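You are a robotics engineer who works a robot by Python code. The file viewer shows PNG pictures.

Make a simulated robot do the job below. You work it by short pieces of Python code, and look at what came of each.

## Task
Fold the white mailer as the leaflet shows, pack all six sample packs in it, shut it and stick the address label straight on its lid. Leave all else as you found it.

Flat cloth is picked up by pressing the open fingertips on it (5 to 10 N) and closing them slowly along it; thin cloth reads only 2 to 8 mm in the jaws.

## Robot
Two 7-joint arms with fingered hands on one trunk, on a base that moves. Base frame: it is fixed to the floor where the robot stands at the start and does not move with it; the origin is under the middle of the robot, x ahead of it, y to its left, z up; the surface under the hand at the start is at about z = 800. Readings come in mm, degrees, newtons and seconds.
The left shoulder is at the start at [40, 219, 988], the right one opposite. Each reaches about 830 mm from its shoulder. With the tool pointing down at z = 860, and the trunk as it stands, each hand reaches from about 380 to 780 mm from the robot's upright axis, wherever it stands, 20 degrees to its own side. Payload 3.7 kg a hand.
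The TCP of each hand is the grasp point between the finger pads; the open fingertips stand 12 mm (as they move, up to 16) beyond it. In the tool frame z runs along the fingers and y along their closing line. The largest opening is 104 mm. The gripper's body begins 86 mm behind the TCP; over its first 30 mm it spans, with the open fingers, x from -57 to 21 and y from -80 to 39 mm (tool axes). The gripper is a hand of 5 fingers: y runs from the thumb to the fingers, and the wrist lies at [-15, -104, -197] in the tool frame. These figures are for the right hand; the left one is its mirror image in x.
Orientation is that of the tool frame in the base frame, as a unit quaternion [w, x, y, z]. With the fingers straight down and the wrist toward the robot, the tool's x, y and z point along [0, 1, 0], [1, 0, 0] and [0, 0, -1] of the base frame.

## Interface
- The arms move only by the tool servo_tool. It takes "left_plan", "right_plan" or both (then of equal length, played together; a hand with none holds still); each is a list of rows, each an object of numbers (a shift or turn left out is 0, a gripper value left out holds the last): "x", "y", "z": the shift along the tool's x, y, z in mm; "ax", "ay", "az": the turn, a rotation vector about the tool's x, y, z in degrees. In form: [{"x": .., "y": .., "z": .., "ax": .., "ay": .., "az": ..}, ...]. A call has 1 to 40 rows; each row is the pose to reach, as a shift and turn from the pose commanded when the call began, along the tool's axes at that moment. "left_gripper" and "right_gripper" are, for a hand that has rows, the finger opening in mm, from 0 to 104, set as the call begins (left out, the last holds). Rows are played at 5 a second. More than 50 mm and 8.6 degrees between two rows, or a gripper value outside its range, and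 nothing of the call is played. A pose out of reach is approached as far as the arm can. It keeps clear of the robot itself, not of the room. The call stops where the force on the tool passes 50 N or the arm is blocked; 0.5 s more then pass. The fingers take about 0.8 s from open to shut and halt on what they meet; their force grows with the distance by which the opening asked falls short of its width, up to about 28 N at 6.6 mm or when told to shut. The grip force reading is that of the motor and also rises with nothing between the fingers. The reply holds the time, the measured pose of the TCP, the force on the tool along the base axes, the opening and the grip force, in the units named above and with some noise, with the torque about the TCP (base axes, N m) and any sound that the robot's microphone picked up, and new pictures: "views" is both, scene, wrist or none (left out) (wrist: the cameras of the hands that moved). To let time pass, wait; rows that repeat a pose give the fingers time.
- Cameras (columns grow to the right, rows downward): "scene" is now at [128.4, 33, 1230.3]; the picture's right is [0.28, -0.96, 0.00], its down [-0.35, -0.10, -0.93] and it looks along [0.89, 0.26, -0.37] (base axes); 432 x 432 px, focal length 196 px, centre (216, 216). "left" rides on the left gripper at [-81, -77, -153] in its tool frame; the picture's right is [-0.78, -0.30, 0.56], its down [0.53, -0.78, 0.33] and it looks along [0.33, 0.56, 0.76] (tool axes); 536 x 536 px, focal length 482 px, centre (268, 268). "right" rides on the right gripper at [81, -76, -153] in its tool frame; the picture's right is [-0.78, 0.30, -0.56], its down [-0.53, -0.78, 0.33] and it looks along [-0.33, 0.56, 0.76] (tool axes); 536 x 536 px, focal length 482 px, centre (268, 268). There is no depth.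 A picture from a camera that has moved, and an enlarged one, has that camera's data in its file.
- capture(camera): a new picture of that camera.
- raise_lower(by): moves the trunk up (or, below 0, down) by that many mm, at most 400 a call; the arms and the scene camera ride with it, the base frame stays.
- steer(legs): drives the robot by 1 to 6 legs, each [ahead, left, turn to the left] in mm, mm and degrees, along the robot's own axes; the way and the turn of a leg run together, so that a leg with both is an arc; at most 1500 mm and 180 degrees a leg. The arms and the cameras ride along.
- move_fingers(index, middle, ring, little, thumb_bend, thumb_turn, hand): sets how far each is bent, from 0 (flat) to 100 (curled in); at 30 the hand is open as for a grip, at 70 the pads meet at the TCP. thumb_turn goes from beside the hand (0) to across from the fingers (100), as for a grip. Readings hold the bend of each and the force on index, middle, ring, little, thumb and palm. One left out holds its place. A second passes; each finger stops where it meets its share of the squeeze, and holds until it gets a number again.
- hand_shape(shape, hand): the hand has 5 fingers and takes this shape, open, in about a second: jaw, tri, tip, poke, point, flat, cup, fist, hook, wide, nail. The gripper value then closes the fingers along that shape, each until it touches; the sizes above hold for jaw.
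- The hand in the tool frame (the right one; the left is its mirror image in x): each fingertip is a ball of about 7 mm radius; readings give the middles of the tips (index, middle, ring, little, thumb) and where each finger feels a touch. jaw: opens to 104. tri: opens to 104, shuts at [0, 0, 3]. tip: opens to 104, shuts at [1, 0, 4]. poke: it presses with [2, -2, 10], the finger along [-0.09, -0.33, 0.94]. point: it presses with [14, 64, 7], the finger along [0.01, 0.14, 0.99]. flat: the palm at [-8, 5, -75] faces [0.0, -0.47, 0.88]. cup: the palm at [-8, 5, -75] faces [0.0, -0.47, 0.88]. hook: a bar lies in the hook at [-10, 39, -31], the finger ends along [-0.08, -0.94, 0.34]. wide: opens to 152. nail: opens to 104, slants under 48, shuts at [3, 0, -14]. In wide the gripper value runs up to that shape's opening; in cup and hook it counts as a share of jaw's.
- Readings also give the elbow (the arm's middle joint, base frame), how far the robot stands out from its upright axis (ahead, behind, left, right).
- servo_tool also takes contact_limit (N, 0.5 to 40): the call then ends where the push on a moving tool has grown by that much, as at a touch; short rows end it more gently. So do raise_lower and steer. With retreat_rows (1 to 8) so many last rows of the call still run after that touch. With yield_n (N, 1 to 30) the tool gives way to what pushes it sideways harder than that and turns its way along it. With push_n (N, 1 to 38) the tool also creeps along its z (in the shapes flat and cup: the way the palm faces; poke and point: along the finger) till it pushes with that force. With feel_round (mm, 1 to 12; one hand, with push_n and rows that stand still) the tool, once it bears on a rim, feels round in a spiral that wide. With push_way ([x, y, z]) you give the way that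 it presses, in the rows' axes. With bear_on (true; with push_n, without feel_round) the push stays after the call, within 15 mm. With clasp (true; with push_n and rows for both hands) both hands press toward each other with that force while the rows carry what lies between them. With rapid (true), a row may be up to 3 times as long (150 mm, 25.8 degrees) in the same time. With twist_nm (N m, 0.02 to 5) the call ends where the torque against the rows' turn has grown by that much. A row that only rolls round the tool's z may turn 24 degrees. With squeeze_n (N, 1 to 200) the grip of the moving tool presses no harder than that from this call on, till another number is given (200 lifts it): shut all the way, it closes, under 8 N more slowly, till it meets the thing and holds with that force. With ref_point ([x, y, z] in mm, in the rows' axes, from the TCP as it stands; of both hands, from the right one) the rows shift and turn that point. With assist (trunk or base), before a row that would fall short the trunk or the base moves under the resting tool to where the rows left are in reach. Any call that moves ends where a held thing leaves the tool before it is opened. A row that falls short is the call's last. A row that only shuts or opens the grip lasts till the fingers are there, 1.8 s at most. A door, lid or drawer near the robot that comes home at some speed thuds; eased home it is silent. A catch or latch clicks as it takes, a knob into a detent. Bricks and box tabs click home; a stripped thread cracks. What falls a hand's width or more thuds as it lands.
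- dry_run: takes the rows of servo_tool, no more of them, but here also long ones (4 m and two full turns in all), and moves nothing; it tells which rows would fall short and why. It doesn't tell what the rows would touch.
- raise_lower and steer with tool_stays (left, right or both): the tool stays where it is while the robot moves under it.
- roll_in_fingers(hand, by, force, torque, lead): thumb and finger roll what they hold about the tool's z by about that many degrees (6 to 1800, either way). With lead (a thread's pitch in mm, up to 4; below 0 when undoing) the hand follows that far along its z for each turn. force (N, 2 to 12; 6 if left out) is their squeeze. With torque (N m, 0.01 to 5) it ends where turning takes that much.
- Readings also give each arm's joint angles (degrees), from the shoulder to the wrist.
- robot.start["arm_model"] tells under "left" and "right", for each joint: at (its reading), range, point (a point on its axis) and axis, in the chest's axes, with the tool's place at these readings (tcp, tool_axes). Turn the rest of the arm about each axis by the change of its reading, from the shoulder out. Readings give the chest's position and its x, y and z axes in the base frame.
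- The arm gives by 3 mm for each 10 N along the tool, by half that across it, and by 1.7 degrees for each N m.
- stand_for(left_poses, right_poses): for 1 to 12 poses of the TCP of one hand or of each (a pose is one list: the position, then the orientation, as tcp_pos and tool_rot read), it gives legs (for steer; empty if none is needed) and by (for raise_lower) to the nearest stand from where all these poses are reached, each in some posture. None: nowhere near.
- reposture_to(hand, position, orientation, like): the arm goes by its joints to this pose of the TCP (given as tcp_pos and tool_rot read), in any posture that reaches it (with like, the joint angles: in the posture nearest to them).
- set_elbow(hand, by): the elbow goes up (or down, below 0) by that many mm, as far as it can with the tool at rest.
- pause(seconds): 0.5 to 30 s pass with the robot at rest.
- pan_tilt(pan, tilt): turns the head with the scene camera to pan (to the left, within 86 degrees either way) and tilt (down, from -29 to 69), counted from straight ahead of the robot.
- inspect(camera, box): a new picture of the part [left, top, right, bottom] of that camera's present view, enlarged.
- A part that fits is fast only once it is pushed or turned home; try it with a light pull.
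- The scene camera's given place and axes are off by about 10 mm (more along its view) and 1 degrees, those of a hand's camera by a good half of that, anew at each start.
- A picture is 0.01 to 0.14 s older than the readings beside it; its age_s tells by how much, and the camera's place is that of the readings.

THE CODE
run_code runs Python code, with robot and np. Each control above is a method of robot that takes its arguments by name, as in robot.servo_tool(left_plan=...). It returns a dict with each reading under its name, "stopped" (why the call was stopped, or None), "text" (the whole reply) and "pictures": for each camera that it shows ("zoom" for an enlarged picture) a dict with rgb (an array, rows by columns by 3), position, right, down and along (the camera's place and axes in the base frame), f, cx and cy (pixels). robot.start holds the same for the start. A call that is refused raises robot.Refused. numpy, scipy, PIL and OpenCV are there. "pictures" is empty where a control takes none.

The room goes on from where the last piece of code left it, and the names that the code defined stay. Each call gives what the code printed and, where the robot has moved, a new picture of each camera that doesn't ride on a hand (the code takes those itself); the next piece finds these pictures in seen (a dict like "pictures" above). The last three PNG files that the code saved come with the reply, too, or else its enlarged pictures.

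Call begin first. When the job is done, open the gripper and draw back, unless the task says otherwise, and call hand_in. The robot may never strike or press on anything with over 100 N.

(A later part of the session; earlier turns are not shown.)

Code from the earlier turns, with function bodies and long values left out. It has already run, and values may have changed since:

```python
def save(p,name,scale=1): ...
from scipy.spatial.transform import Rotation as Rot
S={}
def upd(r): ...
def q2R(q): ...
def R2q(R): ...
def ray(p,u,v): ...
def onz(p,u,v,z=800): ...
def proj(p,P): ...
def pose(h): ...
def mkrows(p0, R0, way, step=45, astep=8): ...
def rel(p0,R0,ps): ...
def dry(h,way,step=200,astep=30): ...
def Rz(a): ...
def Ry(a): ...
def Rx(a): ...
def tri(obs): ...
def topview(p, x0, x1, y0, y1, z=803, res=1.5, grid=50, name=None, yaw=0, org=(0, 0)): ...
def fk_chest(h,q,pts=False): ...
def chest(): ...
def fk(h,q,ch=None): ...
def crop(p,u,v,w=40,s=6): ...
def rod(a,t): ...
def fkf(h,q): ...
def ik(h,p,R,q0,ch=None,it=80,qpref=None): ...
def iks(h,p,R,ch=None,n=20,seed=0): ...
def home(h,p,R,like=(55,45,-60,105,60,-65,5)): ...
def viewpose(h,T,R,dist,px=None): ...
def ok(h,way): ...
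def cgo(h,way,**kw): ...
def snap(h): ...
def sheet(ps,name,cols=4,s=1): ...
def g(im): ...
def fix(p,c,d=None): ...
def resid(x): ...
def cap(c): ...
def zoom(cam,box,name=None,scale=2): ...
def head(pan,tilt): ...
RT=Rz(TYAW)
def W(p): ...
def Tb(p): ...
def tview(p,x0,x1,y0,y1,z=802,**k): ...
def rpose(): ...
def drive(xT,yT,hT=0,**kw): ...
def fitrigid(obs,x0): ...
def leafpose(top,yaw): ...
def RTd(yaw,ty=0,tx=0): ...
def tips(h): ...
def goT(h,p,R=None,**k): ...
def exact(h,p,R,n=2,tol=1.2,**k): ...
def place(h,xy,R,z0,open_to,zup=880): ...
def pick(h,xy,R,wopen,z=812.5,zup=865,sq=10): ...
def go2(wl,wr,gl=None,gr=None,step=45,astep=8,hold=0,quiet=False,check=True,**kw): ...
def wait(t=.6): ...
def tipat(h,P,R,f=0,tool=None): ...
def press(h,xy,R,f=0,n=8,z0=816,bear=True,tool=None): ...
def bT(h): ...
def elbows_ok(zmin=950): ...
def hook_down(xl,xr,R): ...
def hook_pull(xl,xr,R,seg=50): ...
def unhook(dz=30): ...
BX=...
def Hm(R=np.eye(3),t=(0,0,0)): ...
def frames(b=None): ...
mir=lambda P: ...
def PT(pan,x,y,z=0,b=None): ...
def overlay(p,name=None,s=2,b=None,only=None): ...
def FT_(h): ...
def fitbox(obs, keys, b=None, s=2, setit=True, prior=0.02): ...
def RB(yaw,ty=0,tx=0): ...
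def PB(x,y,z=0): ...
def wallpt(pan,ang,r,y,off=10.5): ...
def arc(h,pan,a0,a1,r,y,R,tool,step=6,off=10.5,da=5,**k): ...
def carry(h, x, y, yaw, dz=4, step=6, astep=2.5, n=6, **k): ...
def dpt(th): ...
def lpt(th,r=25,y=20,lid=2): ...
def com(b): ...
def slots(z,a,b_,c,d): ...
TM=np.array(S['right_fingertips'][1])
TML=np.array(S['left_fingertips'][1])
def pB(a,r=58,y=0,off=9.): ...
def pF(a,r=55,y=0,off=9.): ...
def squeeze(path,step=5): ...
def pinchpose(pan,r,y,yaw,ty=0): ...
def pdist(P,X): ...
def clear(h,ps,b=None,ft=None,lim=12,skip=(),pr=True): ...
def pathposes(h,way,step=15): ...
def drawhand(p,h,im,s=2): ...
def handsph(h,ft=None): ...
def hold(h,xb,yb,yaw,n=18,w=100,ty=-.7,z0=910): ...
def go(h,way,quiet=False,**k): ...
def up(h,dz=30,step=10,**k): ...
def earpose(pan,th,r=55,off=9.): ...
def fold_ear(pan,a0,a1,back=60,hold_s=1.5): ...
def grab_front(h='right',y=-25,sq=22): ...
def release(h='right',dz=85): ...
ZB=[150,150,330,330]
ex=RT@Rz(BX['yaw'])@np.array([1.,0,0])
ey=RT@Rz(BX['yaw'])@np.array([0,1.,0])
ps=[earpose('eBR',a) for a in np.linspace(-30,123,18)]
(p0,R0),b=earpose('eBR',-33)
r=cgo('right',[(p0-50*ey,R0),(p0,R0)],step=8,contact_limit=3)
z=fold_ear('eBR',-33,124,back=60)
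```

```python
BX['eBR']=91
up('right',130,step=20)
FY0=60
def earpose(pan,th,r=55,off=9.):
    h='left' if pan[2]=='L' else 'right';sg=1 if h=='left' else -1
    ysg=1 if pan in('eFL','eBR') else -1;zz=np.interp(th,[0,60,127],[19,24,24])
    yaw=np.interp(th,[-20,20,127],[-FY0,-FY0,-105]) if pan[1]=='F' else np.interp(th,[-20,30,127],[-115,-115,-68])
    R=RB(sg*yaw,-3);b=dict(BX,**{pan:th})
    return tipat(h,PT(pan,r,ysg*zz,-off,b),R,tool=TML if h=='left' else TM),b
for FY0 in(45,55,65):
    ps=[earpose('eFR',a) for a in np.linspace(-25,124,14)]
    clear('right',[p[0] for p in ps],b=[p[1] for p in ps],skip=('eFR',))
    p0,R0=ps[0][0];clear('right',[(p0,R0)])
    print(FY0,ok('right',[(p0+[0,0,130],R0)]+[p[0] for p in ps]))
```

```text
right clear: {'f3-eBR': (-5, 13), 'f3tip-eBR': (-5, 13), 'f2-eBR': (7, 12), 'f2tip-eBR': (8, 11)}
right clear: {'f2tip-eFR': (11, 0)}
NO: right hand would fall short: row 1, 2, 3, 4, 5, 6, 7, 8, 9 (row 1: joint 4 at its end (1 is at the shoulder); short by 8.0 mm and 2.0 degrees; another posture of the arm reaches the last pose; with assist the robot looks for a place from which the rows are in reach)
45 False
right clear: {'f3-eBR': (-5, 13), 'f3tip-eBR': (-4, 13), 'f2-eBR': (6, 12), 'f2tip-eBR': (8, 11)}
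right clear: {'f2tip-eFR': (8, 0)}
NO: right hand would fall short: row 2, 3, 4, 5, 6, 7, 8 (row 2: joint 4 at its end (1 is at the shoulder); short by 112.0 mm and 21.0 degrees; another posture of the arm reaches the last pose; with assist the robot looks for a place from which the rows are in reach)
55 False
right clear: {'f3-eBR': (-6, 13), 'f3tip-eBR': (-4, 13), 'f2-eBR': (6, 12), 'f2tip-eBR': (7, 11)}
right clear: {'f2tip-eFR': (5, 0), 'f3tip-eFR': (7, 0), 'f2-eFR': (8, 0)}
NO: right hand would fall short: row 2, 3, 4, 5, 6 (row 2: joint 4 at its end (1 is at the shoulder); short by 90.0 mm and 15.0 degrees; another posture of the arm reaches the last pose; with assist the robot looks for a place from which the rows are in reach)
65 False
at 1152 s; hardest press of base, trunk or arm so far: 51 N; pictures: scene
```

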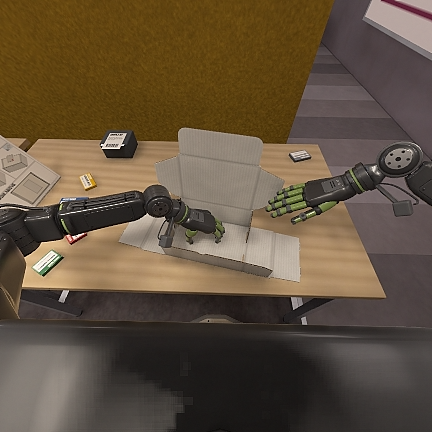

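```python
up('left',30);up('left',150,step=25)
print(bT('left'),bT('right'))
cgo('right',(pose('right')[0]+[0,-30,70],RB(70,-3)),quiet=True)
drive(-325,-90)
for FY0 in(35,45,55):
    ps=[earpose('eFR',a) for a in np.linspace(-25,124,14)]
    p0,R0=ps[0][0]
    print(FY0,ok('right',[(p0+[0,0,130],R0)]+[p[0] for p in ps]))
R=RB(-72,-.7);P=PB(-14,15)
print(ok('left',[(W([P[0],P[1],1000]),R),(W([P[0],P[1],805]),R)]))
z=zoom('scene',[150,130,330,310]);overlay(z,'a.png')
```

```text
[held-left stop] left t=1152.6 T=[159.5 -29.5 821.2] F=[ 0.5 -0.1  0.6] w=70.5 ff=[0.0, 0.1, 0.0, 0.1, 0.0, 0.0] elbow=[  27.  338. 1059.] stopped in row 3 (left hand): the held thing left the tool; the commanded pose is now the measured o
left t=1155.8 T=[162.1 -33.2 992.9] F=[ 0.1 -1.  -0.9] w=70.5 ff=[0.1, 0.0, 0.0, 0.0, 0.0, 0.0] elbow=[  51.  344. 1136.]  right t=1155.8 T=[ 167.3 -313.1  940.2] F=[ 0.  -0.3 -0.9] w=95.9 ff=[0.0, 0.0, 0.1, 0.1, 0.0, 0.1] elbow=[ -69. -581. 1109.] 
robot T [-318.   -85.7] 0.3 None [489.0, 330.0, 486.0, 601.0]
NO: right hand would fall short: row 1, 2, 3, 4, 5, 6, 7, 8 (row 1: joint 4 at its end (1 is at the shoulder); short by 13.0 mm and 2.0 degrees; another posture of the arm reaches the last pose; with assist the robot looks for a place from which the rows are in reach)
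35 False
NO: right hand would fall short: row 2, 3, 4, 5, 6, 7 (row 2: joint 4 at its end (1 is at the shoulder); short by 102.0 mm and 12.0 degrees; another posture of the arm reaches the last pose; with assist the robot looks for a place from which the rows are in reach)
45 False
NO: right hand would fall short: row 1, 2, 3 (row 1: joint 4 at its end (1 is at the shoulder); short by 76.0 mm and 6.0 degrees; another posture of the arm reaches the last pose; with assist the robot looks for a place from which the rows are in reach)
55 False
True
at 1159 s; hardest press of base, trunk or arm so far: 51 N; pictures: scene, a.png
```

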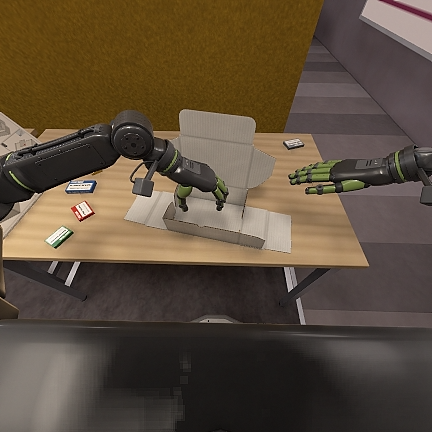

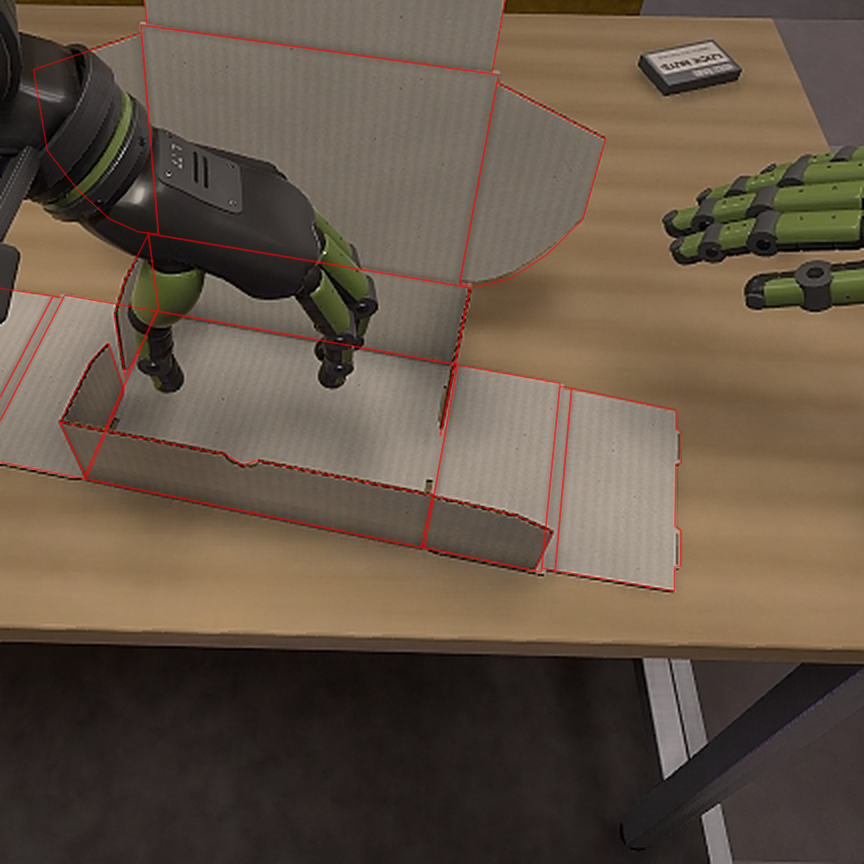

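```python
for FY0 in(55,65,72):
    ps=[earpose('eFR',a) for a in np.linspace(-28,124,14)]
    p0,R0=ps[0][0]
    print(FY0,ok('right',[(p0+[0,0,70],R0)]+[p[0] for p in ps]), Tb(p0+R0@np.array([-15,-104,-197.])))
    q,e,m,el=ik('right',p0,R0,S['right_joint angles']);print(np.round(q),e,m,el)
print(S['right_joint angles'])
```

```text
NO: right hand would fall short: row 2, 3 (row 2: joint 4 at its end (1 is at the shoulder); short by 80.0 mm and 5.0 degrees; another posture of the arm reaches the last pose; with assist the robot looks for a place from which the rows are in reach)
55 False [-134.2 -339.8  988.5]
[ 12.  71. -63. 141.  13. -43.  40.] 2.9339529753016103e-13 3.106656142992591 [  21.7 -513.  1069. ]
NO: right hand would fall short: row 2 (row 2: joint 4 at its end (1 is at the shoulder); short by 29.0 mm and 1.0 degrees; another posture of the arm reaches the last pose; with assist the robot looks for a place from which the rows are in reach)
65 False [-105.3 -364.5  988.5]
[ 16.  75. -62. 136.  32. -34.  19.] 2.683800949573122e-13 7.7039083699381194 [  24.9 -519.5 1087.8]
72 True [ -82.8 -378.6  988.5]
[ 19.  75. -62. 132.  50. -32.  -1.] 5.717268653934916e-13 11.563390517499784 [  29.2 -520.9 1093.1]
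[54.2, 80.7, -47.1, 119.2, 105.0, -62.2, -24.7]
at 1159 s; hardest press of base, trunk or arm so far: 51 N; pictures: scene
```

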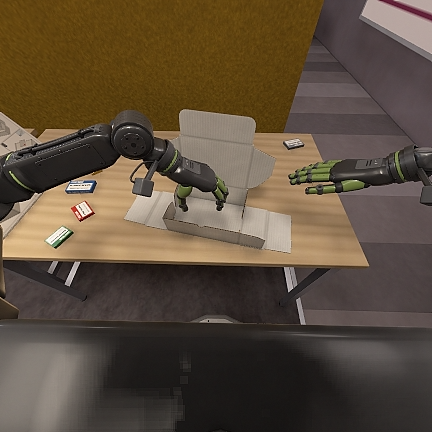

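```python
drive(-335,-20)
FY0=60
ps=[earpose('eFR',a) for a in np.linspace(-28,124,14)]
p0,R0=ps[0][0]
print(ok('right',[(p0+[0,0,100],R0)]+[p[0] for p in ps]))
R=RB(-72,-.7);P=PB(-14,20)
cgo('left',(W([P[0],P[1],1000]),R),quiet=True)
hold('left',-14,20,-72,w=70)
ZB=[170,140,330,300]
z=zoom('scene',ZB);overlay(z,'a.png')
```

```text
robot T [-334.9  -21.5] 0.5 None [489.0, 330.0, 488.0, 600.0]
True
left clear: {}
left t=1170.7 T=[159.5 -26.1 813.1] F=[-3.9  2.2 17.9] w=68.8 ff=[0.2, 7.4, 0.1, 0.0, 10.6, 0.0] elbow=[ -32.  304. 1050.]
at 1171 s; hardest press of base, trunk or arm so far: 51 N; pictures: scene, a.png
```

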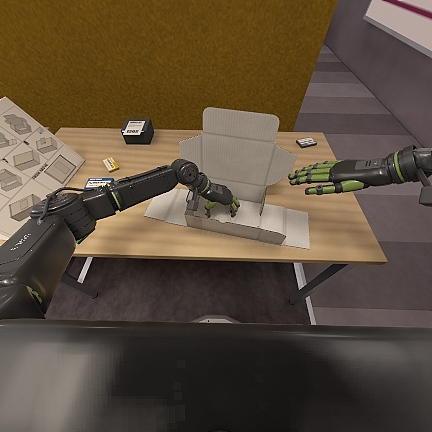

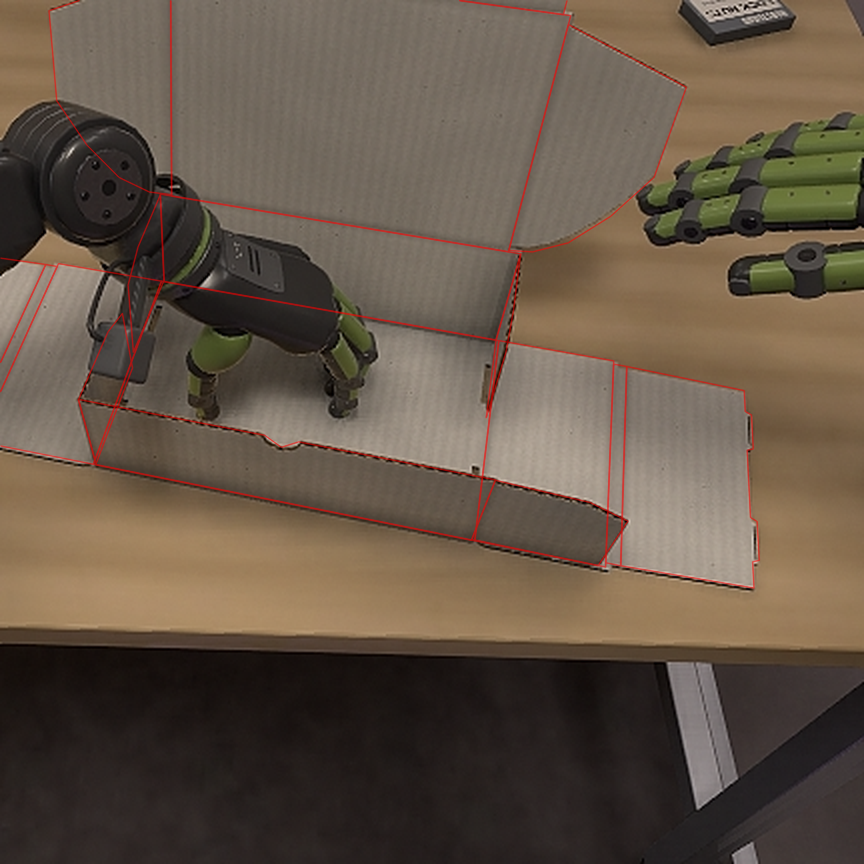

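```python
def earpose(pan,th,r=55,off=9.):
    h='left' if pan[2]=='L' else 'right';sg=1 if h=='left' else -1
    ysg=1 if pan in('eFL','eBR') else -1;zz=np.interp(th,[0,60,127],[19,24,24])
    yaw=np.interp(th,[-20,20,127],[-FY0,-FY0,-112]) if pan[1]=='F' else np.interp(th,[-20,30,127],[-115,-115,-68])
    R=RB(sg*yaw,-3);b=dict(BX,**{pan:th})
    return tipat(h,PT(pan,r,ysg*zz,-off,b),R,tool=TML if h=='left' else TM),b
(p0,R0),b=earpose('eFR',-30)
way=[(p0-15*ey-10*ex+[0,0,130],R0),(p0-15*ey-10*ex+[0,0,20],R0),(p0,R0)]
clear('right',pathposes('right',way))
cgo('right',way[:1],quiet=True);cgo('right',way[1:2],step=20,quiet=True)
r=cgo('right',way[2:],step=8,contact_limit=3)
if not r['stopped']: z=fold_ear('eFR',-30,123,back=60)
```

```text
right clear: {'f3tip-eFR': (9, 20), 'f2tip-eFR': (10, 20)}
NO: right hand would fall short: row 1 (row 1: joint 4 at its end (1 is at the shoulder); short by 21.0 mm and 1.0 degrees; the last pose is in reach with the trunk moved by -200.0 mm; with assist the robot looks for a place from which the rows are in reach)
Traceback (most recent call last):
  File "code120", line 11, in <module>
    cgo('right',way[:1],quiet=True);cgo('right',way[1:2],step=20,quiet=True)
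    ~~~^^^^^^^^^^^^^^^^^^^^^^^^^^^^
  File "code15", line 17, in cgo
    raise RuntimeError('not reachable')
RuntimeError: not reachable
at 1171 s; hardest press of base, trunk or arm so far: 51 N; pictures: scene
```

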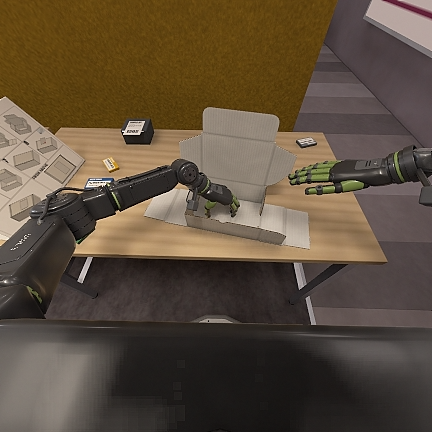

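```python
FY0=63
(p0,R0),b=earpose('eFR',-30)
way=[(p0-80*ey+[0,0,110],R0),(p0-60*ey+[0,0,10],R0),(p0,R0)]
clear('right',pathposes('right',way));print(ok('right',way))
cgo('right',way[:1],quiet=True);cgo('right',way[1:2],step=20,quiet=True)
r=cgo('right',way[2:],step=8,contact_limit=3)
if not r['stopped']: z=fold_ear('eFR',-30,123,back=60)
```

```text
right clear: {'f3tip-eFR': (6, 23), 'f2tip-eFR': (9, 22)}
True
right t=1177.1 T=[ -53.6 -258.4  796.5] F=[ 0.4  0.8 -0.3] w=95.9 ff=[0.0, 0.0, 0.0, 0.1, 0.0, 0.0] elbow=[-264. -554. 1144.] 
right t=1186.8 T=[ 121.5 -242.6  808.1] F=[ 0.3 -2.3  0.6] w=95.9 ff=[0.0, 1.0, 0.1, 0.3, 0.0, 0.0] elbow=[-105. -468. 1067.] 
[-0.1 -1.3 -0.1] [0.0, 0.9, 0.0, 0.4, 0.1, 0.1]
at 1193 s; hardest press of base, trunk or arm so far: 51 N; pictures: scene, a.png
```

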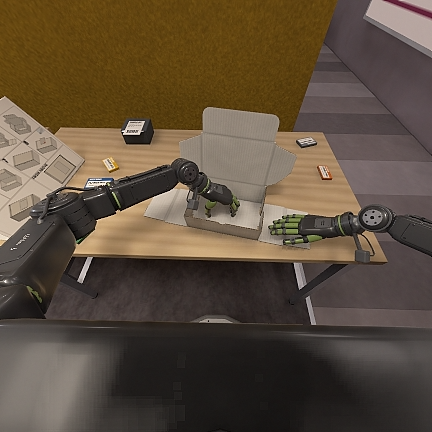

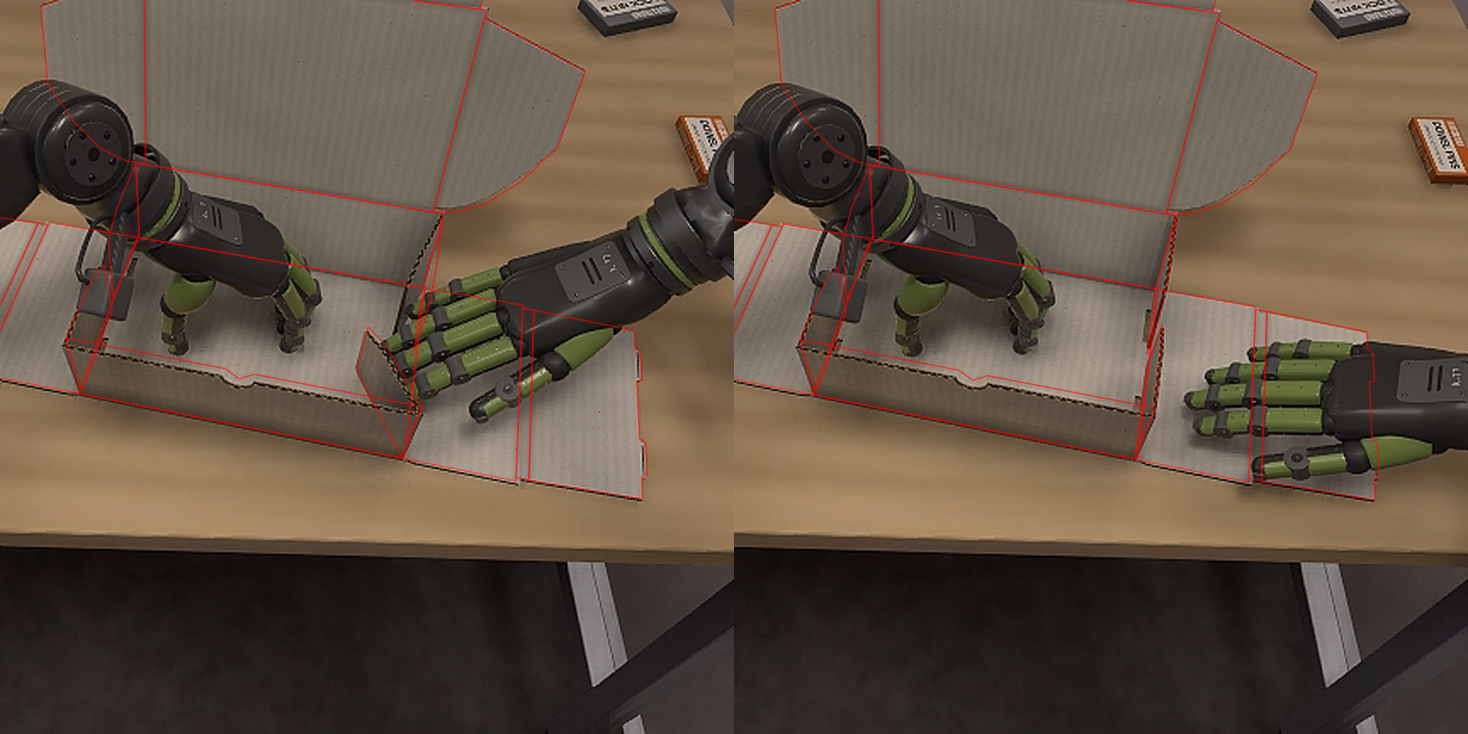

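```python
BX['eFR']=90
up('right',20);p,R=pose('right');cgo('right',(p-110*ey+[0,0,90],R),quiet=True)
up('left',30);up('left',150,step=25)
p,R=pose('left');cgo('left',(p+170*ey,R),quiet=True)
z=zoom('scene',ZB);overlay(z,'a.png')
```

```text
at 1200 s; hardest press of base, trunk or arm so far: 51 N; pictures: scene, a.png
```

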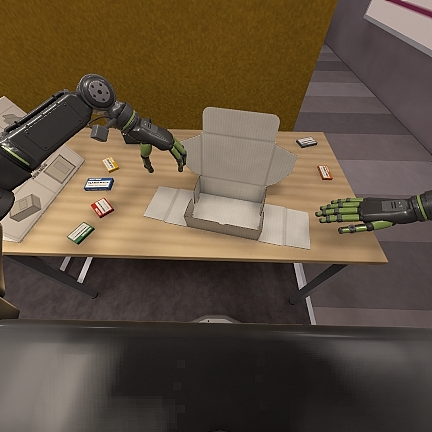

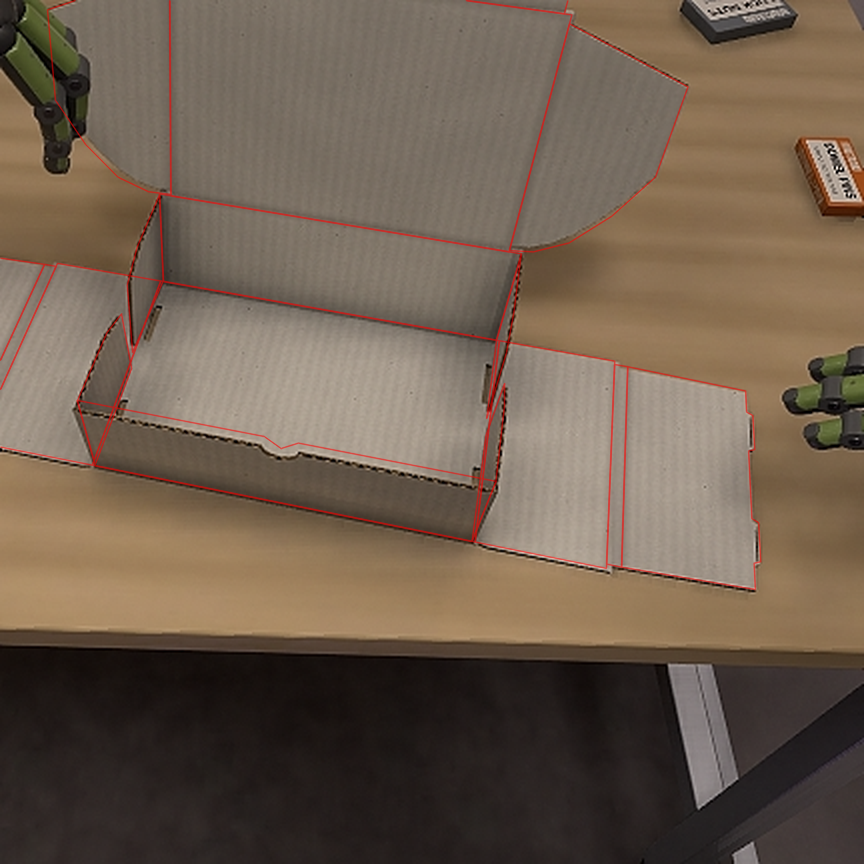

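```python
fitbox([(z,'F',79.5,-122,76,408),(z,'F',79.5,122,494,490)],['F'])
BX['eBL']=88
Pp,Rp=pinchpose('F',45,0,-8)
way=[(Pp+[0,0,150],Rp)]
clear('left',pathposes('left',way));cgo('left',way,grip=48,quiet=True)
grab_front('left',y=0,sq=22)
Rr=RB(88,-3)
p_out=tipat('right',PB(-62,-325,0)*[1,1,0]+[0,0,809],Rr,tool=TM)
p_in=tipat('right',PB(-62,-250,0)*[1,1,0]+[0,0,809],Rr,tool=TM)
print(ok('right',[(p_out[0]+[0,0,60],Rr),p_out,p_in]),Tb(p_out[0]))
z=zoom('scene',ZB);overlay(z,'a.png')
```

```text
{'F': 82.7} res mm [0.8 0.6]
left clear: {}
left clear: {}
left t=1213.1 T=[ 82.9 -30.7 847.5] F=[-0.4 -0.1  1.1] w=0.0 ff=[12.3, 4.1, 3.4, 0.0, 19.6, 0.0] elbow=[ -28.  313. 1062.] 
True [   8.3 -451.8  786.8]
at 1213 s; hardest press of base, trunk or arm so far: 51 N; pictures: scene, a.png
```

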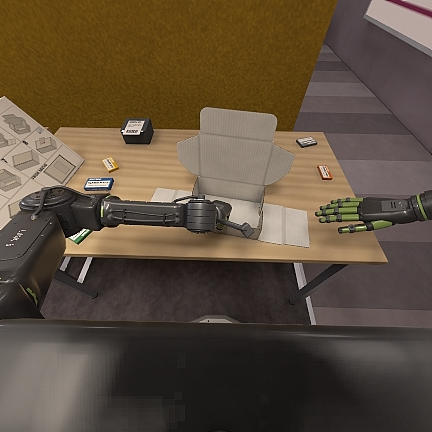

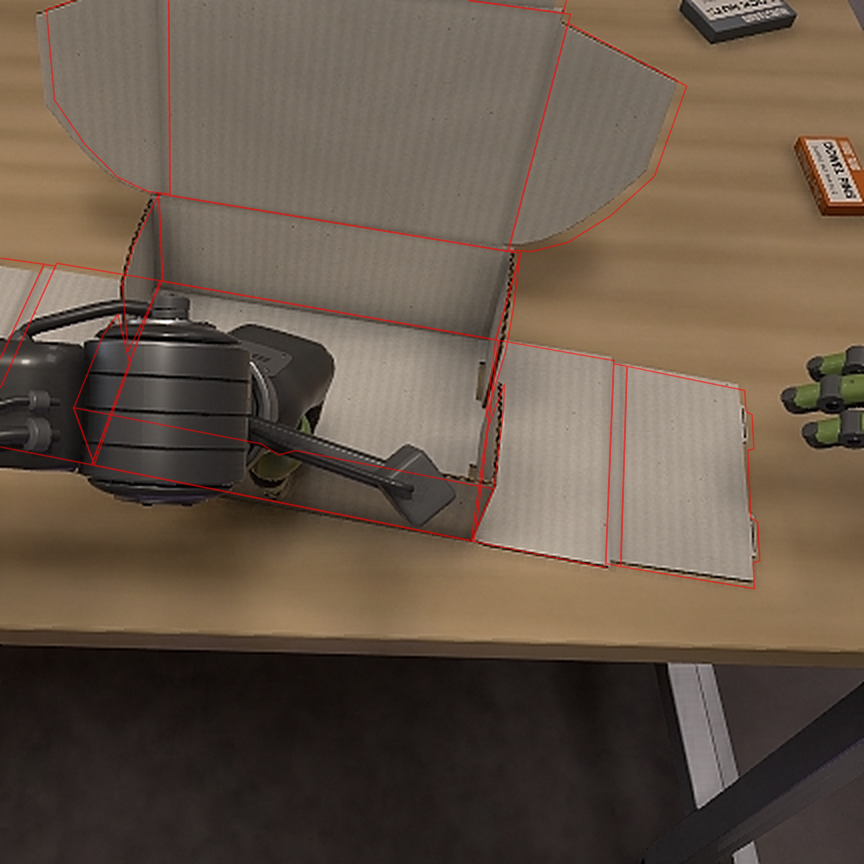

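```python
BX.update(x=170,y=-44,yaw=-10.5,F=86)
def axes():
    global ex,ey
    ex=RT@Rz(BX['yaw'])@np.array([1.,0,0]);ey=RT@Rz(BX['yaw'])@np.array([0,1.,0])
axes()
PL0=pose('left');B0=dict(BX)
def tipped(P0,a):
    c=W(PB(84,0,-3));Q=Rot.from_rotvec(np.radians(a)*ey).as_matrix()
    return (c+Q@(P0[0]-c),Q@P0[1])
def tipbox(a):
    c=PB(84,0,-3);Q=Rz(BX['yaw'])@Ry(a)@Rz(-BX['yaw']);o=c+Q@(PB(0,0,0)-c)
    return dict(BX,x=o[0],y=o[1],z=o[2],pitch=a)
cgo('left',[tipped(PL0,a) for a in(4,8,13)],step=6,astep=2)
Rr=RB(88,-3)
def rtip(xb,yb,zz,R,h='right'):
    P=PB(xb,yb,0);return tipat(h,np.array([P[0],P[1],zz]),R,tool=TM if h=='right' else TML)
p_out=rtip(-62,-325,809,Rr)
cgo('right',(p_out[0]+[0,0,40],Rr),quiet=True);r=go('right',p_out,step=6,contact_limit=3)
print(tips('right'))
z=zoom('scene',ZB);a=overlay(z,b=tipbox(13),s=1.7);c=cap('right');sheet([a,overlay(c,b=tipbox(13),s=a.shape[0]/536)],'a.png')
```

```text
left t=1215.4 T=[ 98.5 -31.3 883. ] F=[ 0.8 -0.5 -0.3] w=0.0 ff=[13.3, 4.0, 3.4, 0.0, 20.5, 0.1] elbow=[  -9.  298. 1095.] 
right t=1219.2 T=[  14.2 -448.9  789.3] F=[-0.1 -0.   0.3] w=95.9 ff=[0.0, 0.0, 0.0, 0.1, 0.0, 0.0] elbow=[-247. -551. 1140.] 
[[  23.2 -353.8  819. ]
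 [  46.8 -348.1  813.8]
 [  67.5 -363.1  816.5]
 [  83.9 -389.4  828.6]
 [ -12.9 -386.2  839.1]]
at 1219 s; hardest press of base, trunk or arm so far: 51 N; pictures: scene, a.png
```

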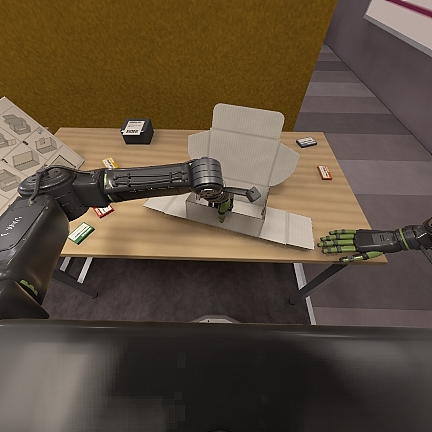

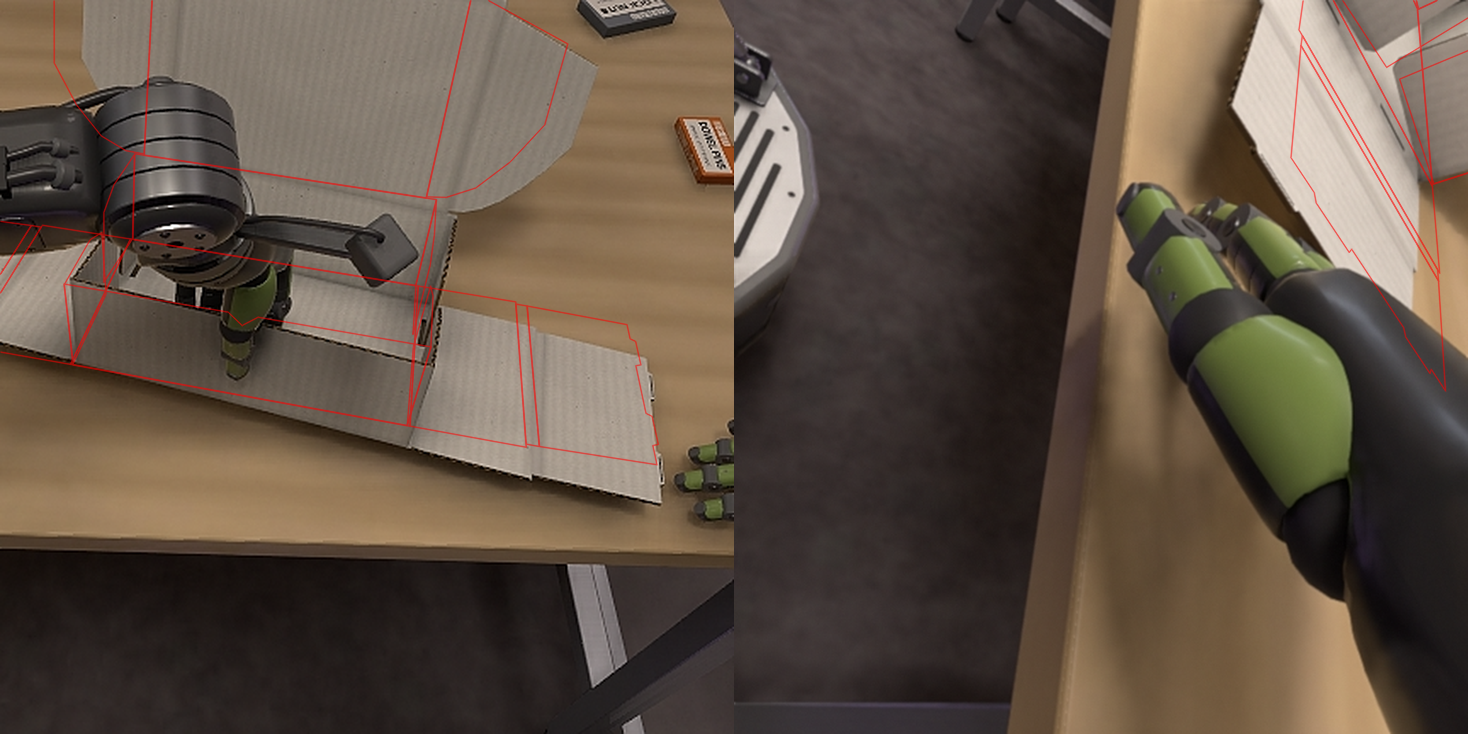

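```python
s2=a.shape[0]/536
print(Tb(tri([(z,661/1.7,502/1.7),(c,495/s2,105/s2)])) if True else '')
bb=fitbox([(z,'iR',79,-76,661,502,1.7),(z,'iR',79,76,638,356,1.7),(z,'F',79.5,-122,73,284,1.7),(z,'F',79.5,122,432,366,1.7),(z,'base',-82,124,74,362,1.7),(z,'base',-82,-124,408,447,1.7),(z,'dR',72,127,597,68,1.7),(z,'B',79.5,-122,457,214,1.7),(c,'iR',79,-76,495,105,s2)],['x','y','z','yaw','pitch','roll','F','sR'],b=tipbox(13),setit=False)
for xx in(-76,-50,-25,0): print(xx,PT('iR',79,xx,-3,bb))
sheet([overlay(z,b=bb,s=1.7),overlay(c,b=bb,s=s2)],'a.png')
```

```text
Traceback (most recent call last):
  File "code125", line 3, in <module>
    print(Tb(tri([(z,661/1.7,502/1.7),(c,495/s2,105/s2)])) if True else '')
          ~~^^^^^^^^^^^^^^^^^^^^^^^^^^^^^^^^^^^^^^^^^^^^^^
  File "code20", line 4, in Tb
    def Tb(p): return RT.T@(np.array(p,float)-TO)  # base -> table frame
                            ~~~~~~~~^^^^^^^^^
ValueError: setting an array element with a sequence. The requested array has an inhomogeneous shape after 1 dimensions. The detected shape was (2,) + inhomogeneous part.
at 1219 s; hardest press of base, trunk or arm so far: 51 N; pictures: none, as the robot has not moved
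```

```python
t_=tri([(z,661/1.7,502/1.7),(c,495/s2,105/s2)]);print(Tb(t_[0]),t_[1])
bb=fitbox([(z,'iR',79,-76,661,502,1.7),(z,'iR',79,76,638,356,1.7),(z,'F',79.5,-122,73,284,1.7),(z,'F',79.5,122,432,366,1.7),(z,'base',-82,124,74,362,1.7),(z,'base',-82,-124,408,447,1.7),(z,'dR',72,127,597,68,1.7),(z,'B',79.5,-122,457,214,1.7),(c,'iR',79,-76,495,105,s2)],['x','y','z','yaw','pitch','roll','F','sR'],b=tipbox(13),setit=False)
for xx in(-76,-50,-25,0): print(xx,PT('iR',79,xx,-3,bb))
sheet([overlay(z,b=bb,s=1.7),overlay(c,b=bb,s=s2)],'a.png')
```

```text
[  17.5 -313.1  838.3] [1.2, 2.8]
{'x': 164.1, 'y': -49.6, 'z': 822.6, 'yaw': -14.5, 'pitch': 12.5, 'roll': 0.5, 'F': 87.5, 'sR': -0.1} res mm [1.3 3.9 3.3 0.9 1.1 0.6 1.  3.3 2.6]
-76 [  17.9 -313.4  833.3]
-50 [  42.5 -319.7  827.7]
-25 [  66.1 -325.8  822.3]
0 [  89.8 -331.9  816.9]
at 1219 s; hardest press of base, trunk or arm so far: 51 N; pictures: a.png
```

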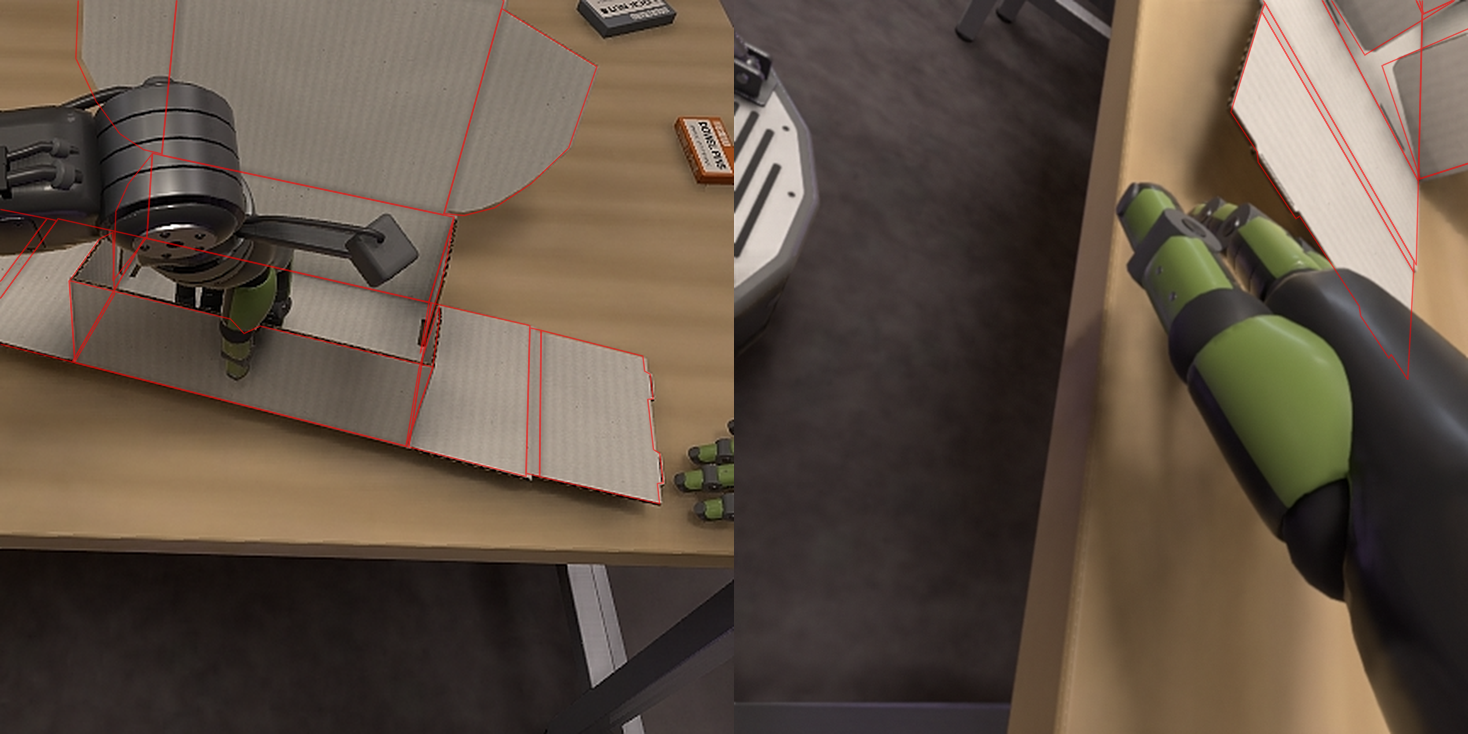

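```python
BX.update(x=164,y=-49.6,yaw=-14.5);axes()
Rr=RB(88,-3)
print(S['right_fingertips'])
def mtip(h,P,R): return tipat(h,np.array(P,float),R,f=1)
P0=PT('iR',105,-66,0,bb);P0[2]=809.5
P1=PT('iR',35,-66,0,bb);P1[2]=809.5
r=cgo('right',mtip('right',P0,Rr),step=4,contact_limit=3);print(tips('right'))
r=cgo('right',mtip('right',P1,Rr),step=4,contact_limit=3);print(tips('right'))
z=zoom('scene',ZB);a=overlay(z,b=bb,s=1.7);c=cap('right');sheet([a,overlay(c,b=bb,s=s2)],'a.png')
```

```text
[[12.0, 96.1, -24.9], [-9.8, 106.6, -19.2], [-33.3, 96.6, -22.5], [-55.0, 75.1, -35.8], [40.3, 57.7, -46.8]]
right t=1221.5 T=[ -16.5 -438.8  786.8] F=[-0.1  0.6  0.6] w=95.9 ff=[0.1, 0.0, 0.0, 0.0, 0.1, 0.0] elbow=[-268. -554. 1160.] 
[[  -1.3 -344.7  816.9]
 [  22.7 -340.5  811.7]
 [  42.4 -356.8  814.4]
 [  57.  -384.3  826.4]
 [ -39.5 -374.7  836.8]]
right t=1225.7 T=[  -0.7 -374.   784. ] F=[ 0.3 -0.7  0.8] w=95.9 ff=[0.1, 0.0, 0.5, 0.0, 0.0, 0.0] elbow=[-253. -552. 1142.] 
[[  14.6 -279.9  814.4]
 [  38.6 -275.7  809.4]
 [  57.7 -291.2  813.3]
 [  72.6 -319.7  824.4]
 [ -23.9 -309.8  833.9]]
at 1226 s; hardest press of base, trunk or arm so far: 51 N; pictures: scene, a.png
```

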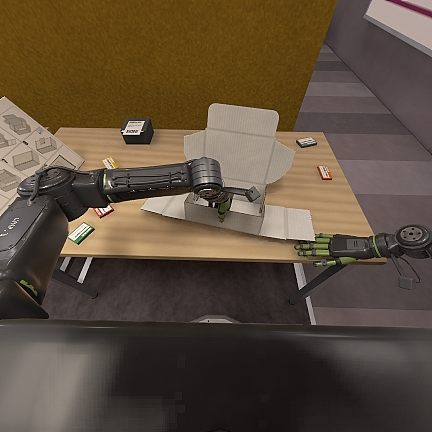

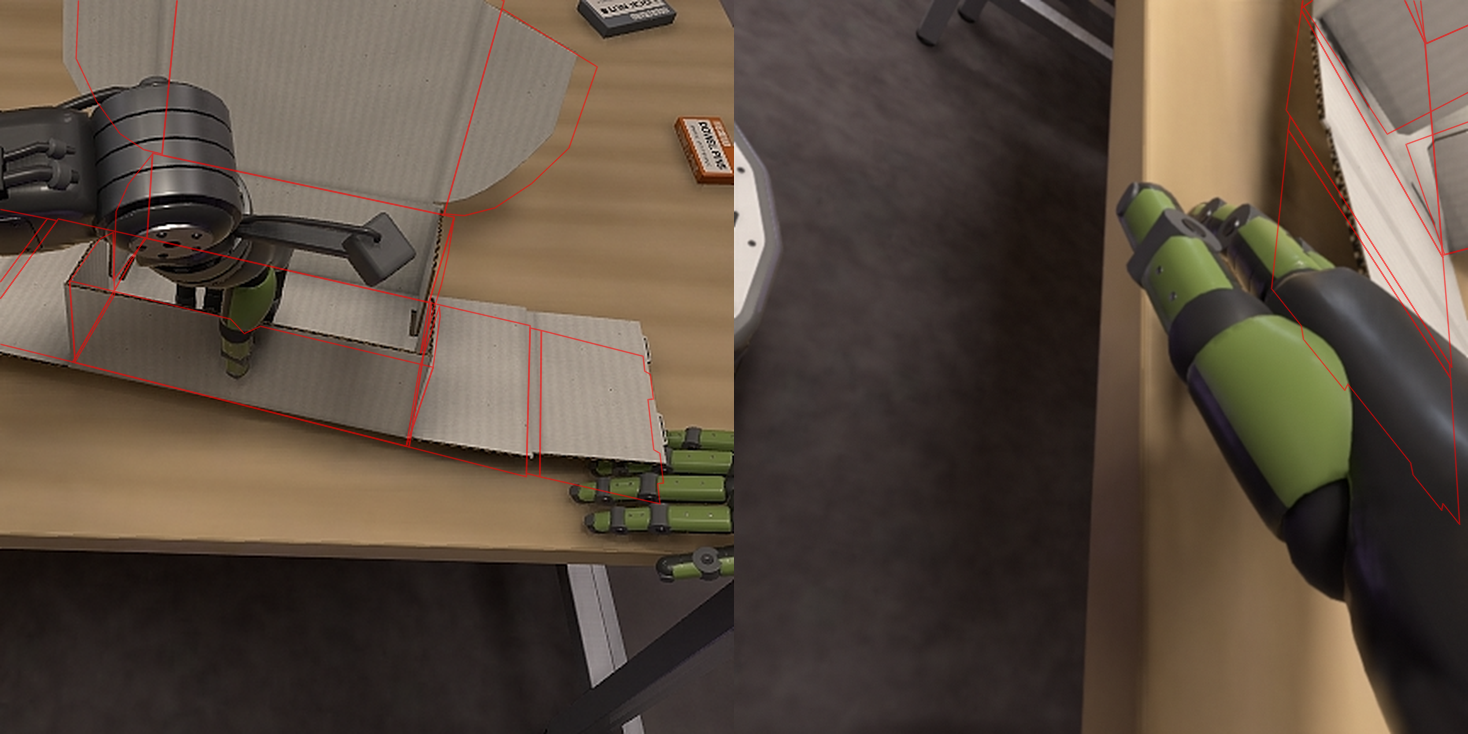

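```python
p,R=pose('right')
r=cgo('right',(p+50*ex,R),step=4,contact_limit=3)
z=zoom('scene',ZB);a=overlay(z,b=bb,s=1.7)
cgo('left',[tipped(PL0,a_) for a_ in(8,4,0)],step=5,astep=2,contact_limit=6)
z=zoom('scene',ZB);sheet([a,overlay(z,s=1.7)],'a.png')
```

```text
right t=1228.8 T=[  47.  -386.1  784. ] F=[-0.5  0.3  0.2] w=95.9 ff=[0.0, 0.3, 0.1, 0.0, 0.0, 0.0] elbow=[-222. -542. 1121.] 
left t=1231.0 T=[ 83.  -30.1 847.3] F=[1.  0.8 1.6] w=0.0 ff=[15.8, 3.3, 1.0, 0.0, 19.3, 0.1] elbow=[ -28.  312. 1064.]
at 1231 s; hardest press of base, trunk or arm so far: 51 N; pictures: scene, a.png
```

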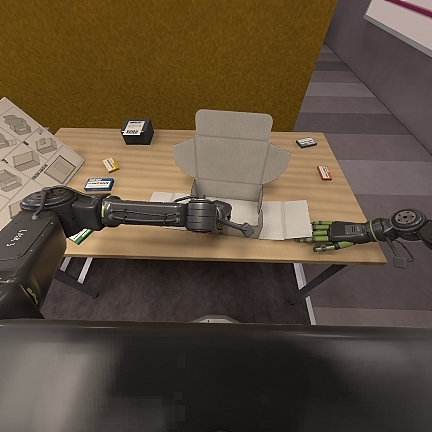

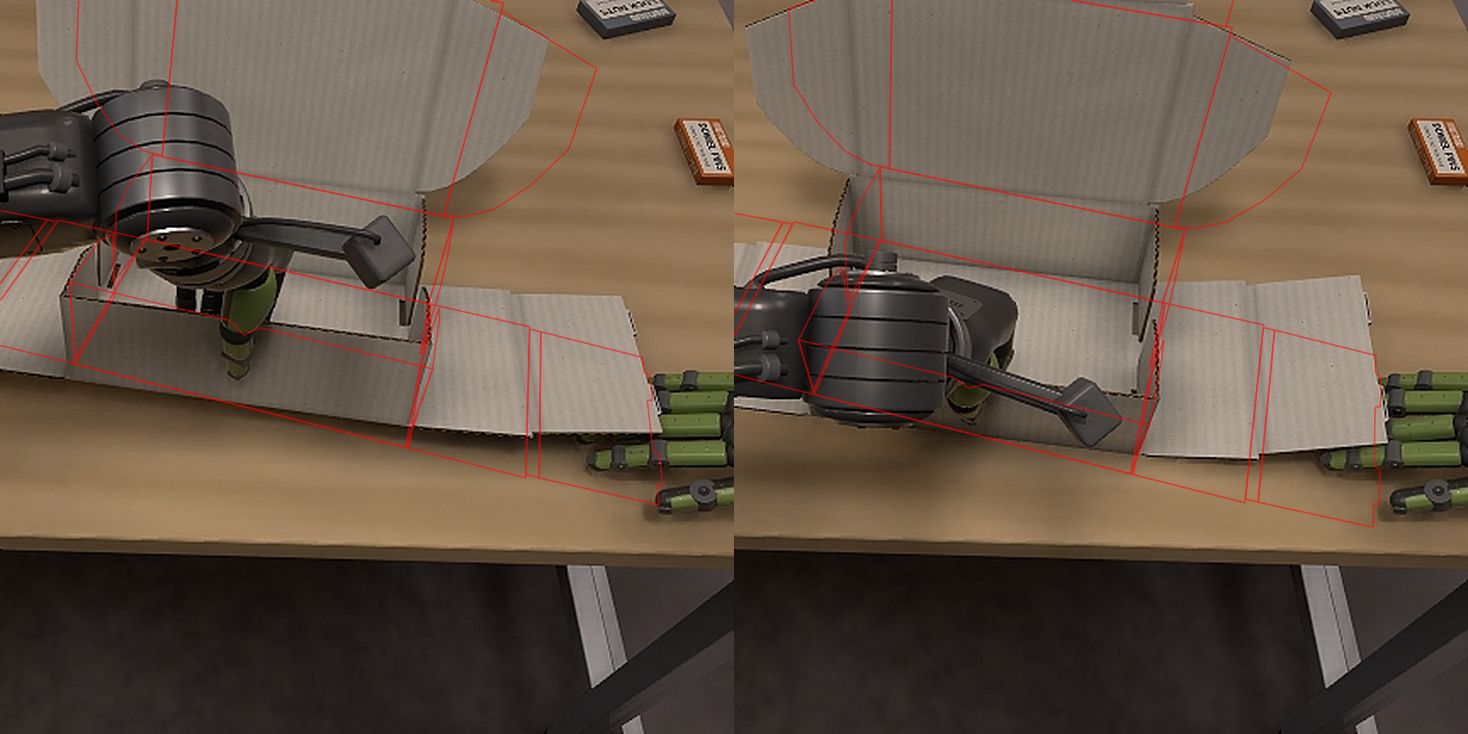

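```python
release('left',100)
p,R=pose('left');P=PB(-14,120);cgo('left',(W([P[0],P[1],1000]),RB(-60,-.7)),quiet=True)
z=zoom('scene',ZB);overlay(z,'a.png')
```

```text
at 1238 s; hardest press of base, trunk or arm so far: 51 N; pictures: scene, a.png
```

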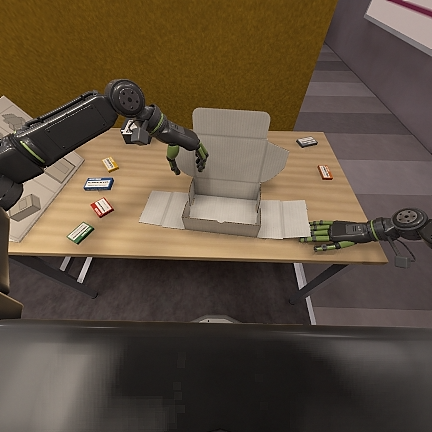

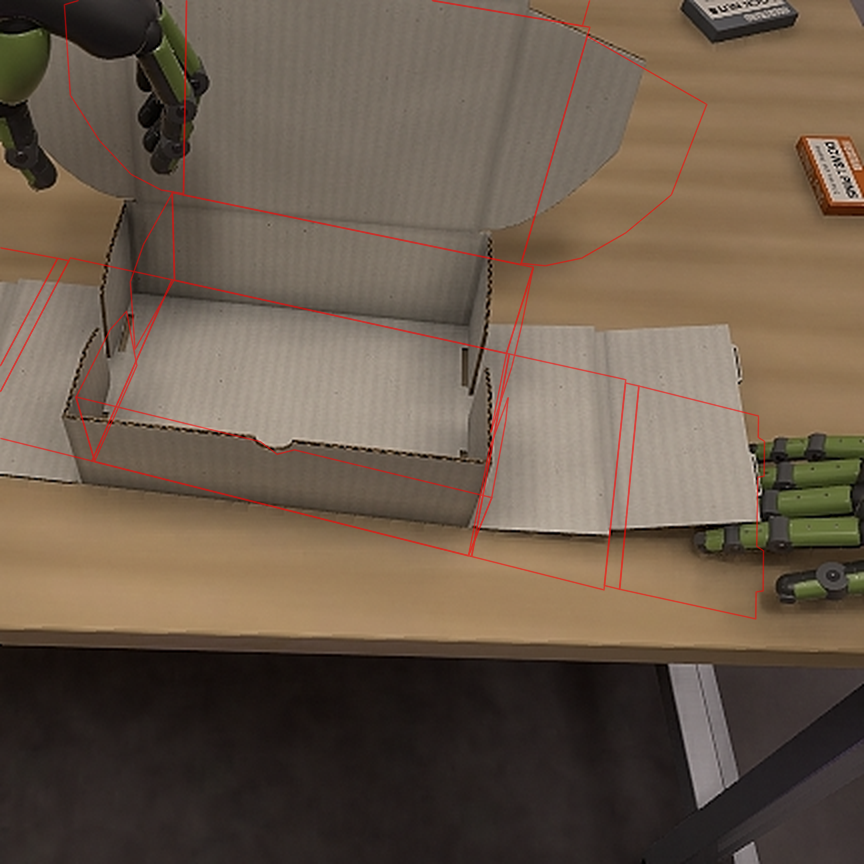

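```python
BX.update(yaw=-5,y=-35,sR=8)
fitbox([(z,'base',42,119.5,126,332),(z,'base',42,-119.5,465,368),(z,'F',79.5,-122,65,415),(z,'F',79.5,122,490,462),(z,'base',-82,124,80,484),(z,'base',-82,-124,470,527),(z,'dR',72,127,644,59),(z,'B',79.5,-122,490,234),(z,'B',79.5,122,125,202),(z,'iR',79,76,728,324),(z,'iR',79,-76,759,521),(z,'sR',80,82,594,326),(z,'sR',80,-82,609,534)],['x','y','yaw','F','B','sR','iR','lid'])
axes()
overlay(z,'a.png')
R=RB(-75,-.7);P=PB(-12,35)
cgo('left',(W([P[0],P[1],1000]),R),grip=70,quiet=True)
hold('left',-12,35,-75,w=70)
print(tips('left'))
```

```text
{'x': 168.4, 'y': -35.3, 'yaw': -5.8, 'F': 88.1, 'B': 81.8, 'sR': 8.7, 'iR': 7.1, 'lid': -3.9} res mm [1.4 1.  0.5 1.  1.2 0.4 0.7 1.1 1.  0.1 1.4 2.9 2.8]
left clear: {}
left t=1249.1 T=[159.6  -2.5 814.7] F=[-1.7  1.6 19.6] w=69.5 ff=[0.0, 6.9, 0.1, 0.1, 12.4, 0.0] elbow=[ -34.  326. 1061.] 
[[160.3 -45.2 810.7]
 [177.  -40.9 811.7]
 [194.  -39.1 815.7]
 [209.5 -39.  828.2]
 [152.   40.6 810.8]]
at 1249 s; hardest press of base, trunk or arm so far: 51 N; pictures: scene, a.png
```

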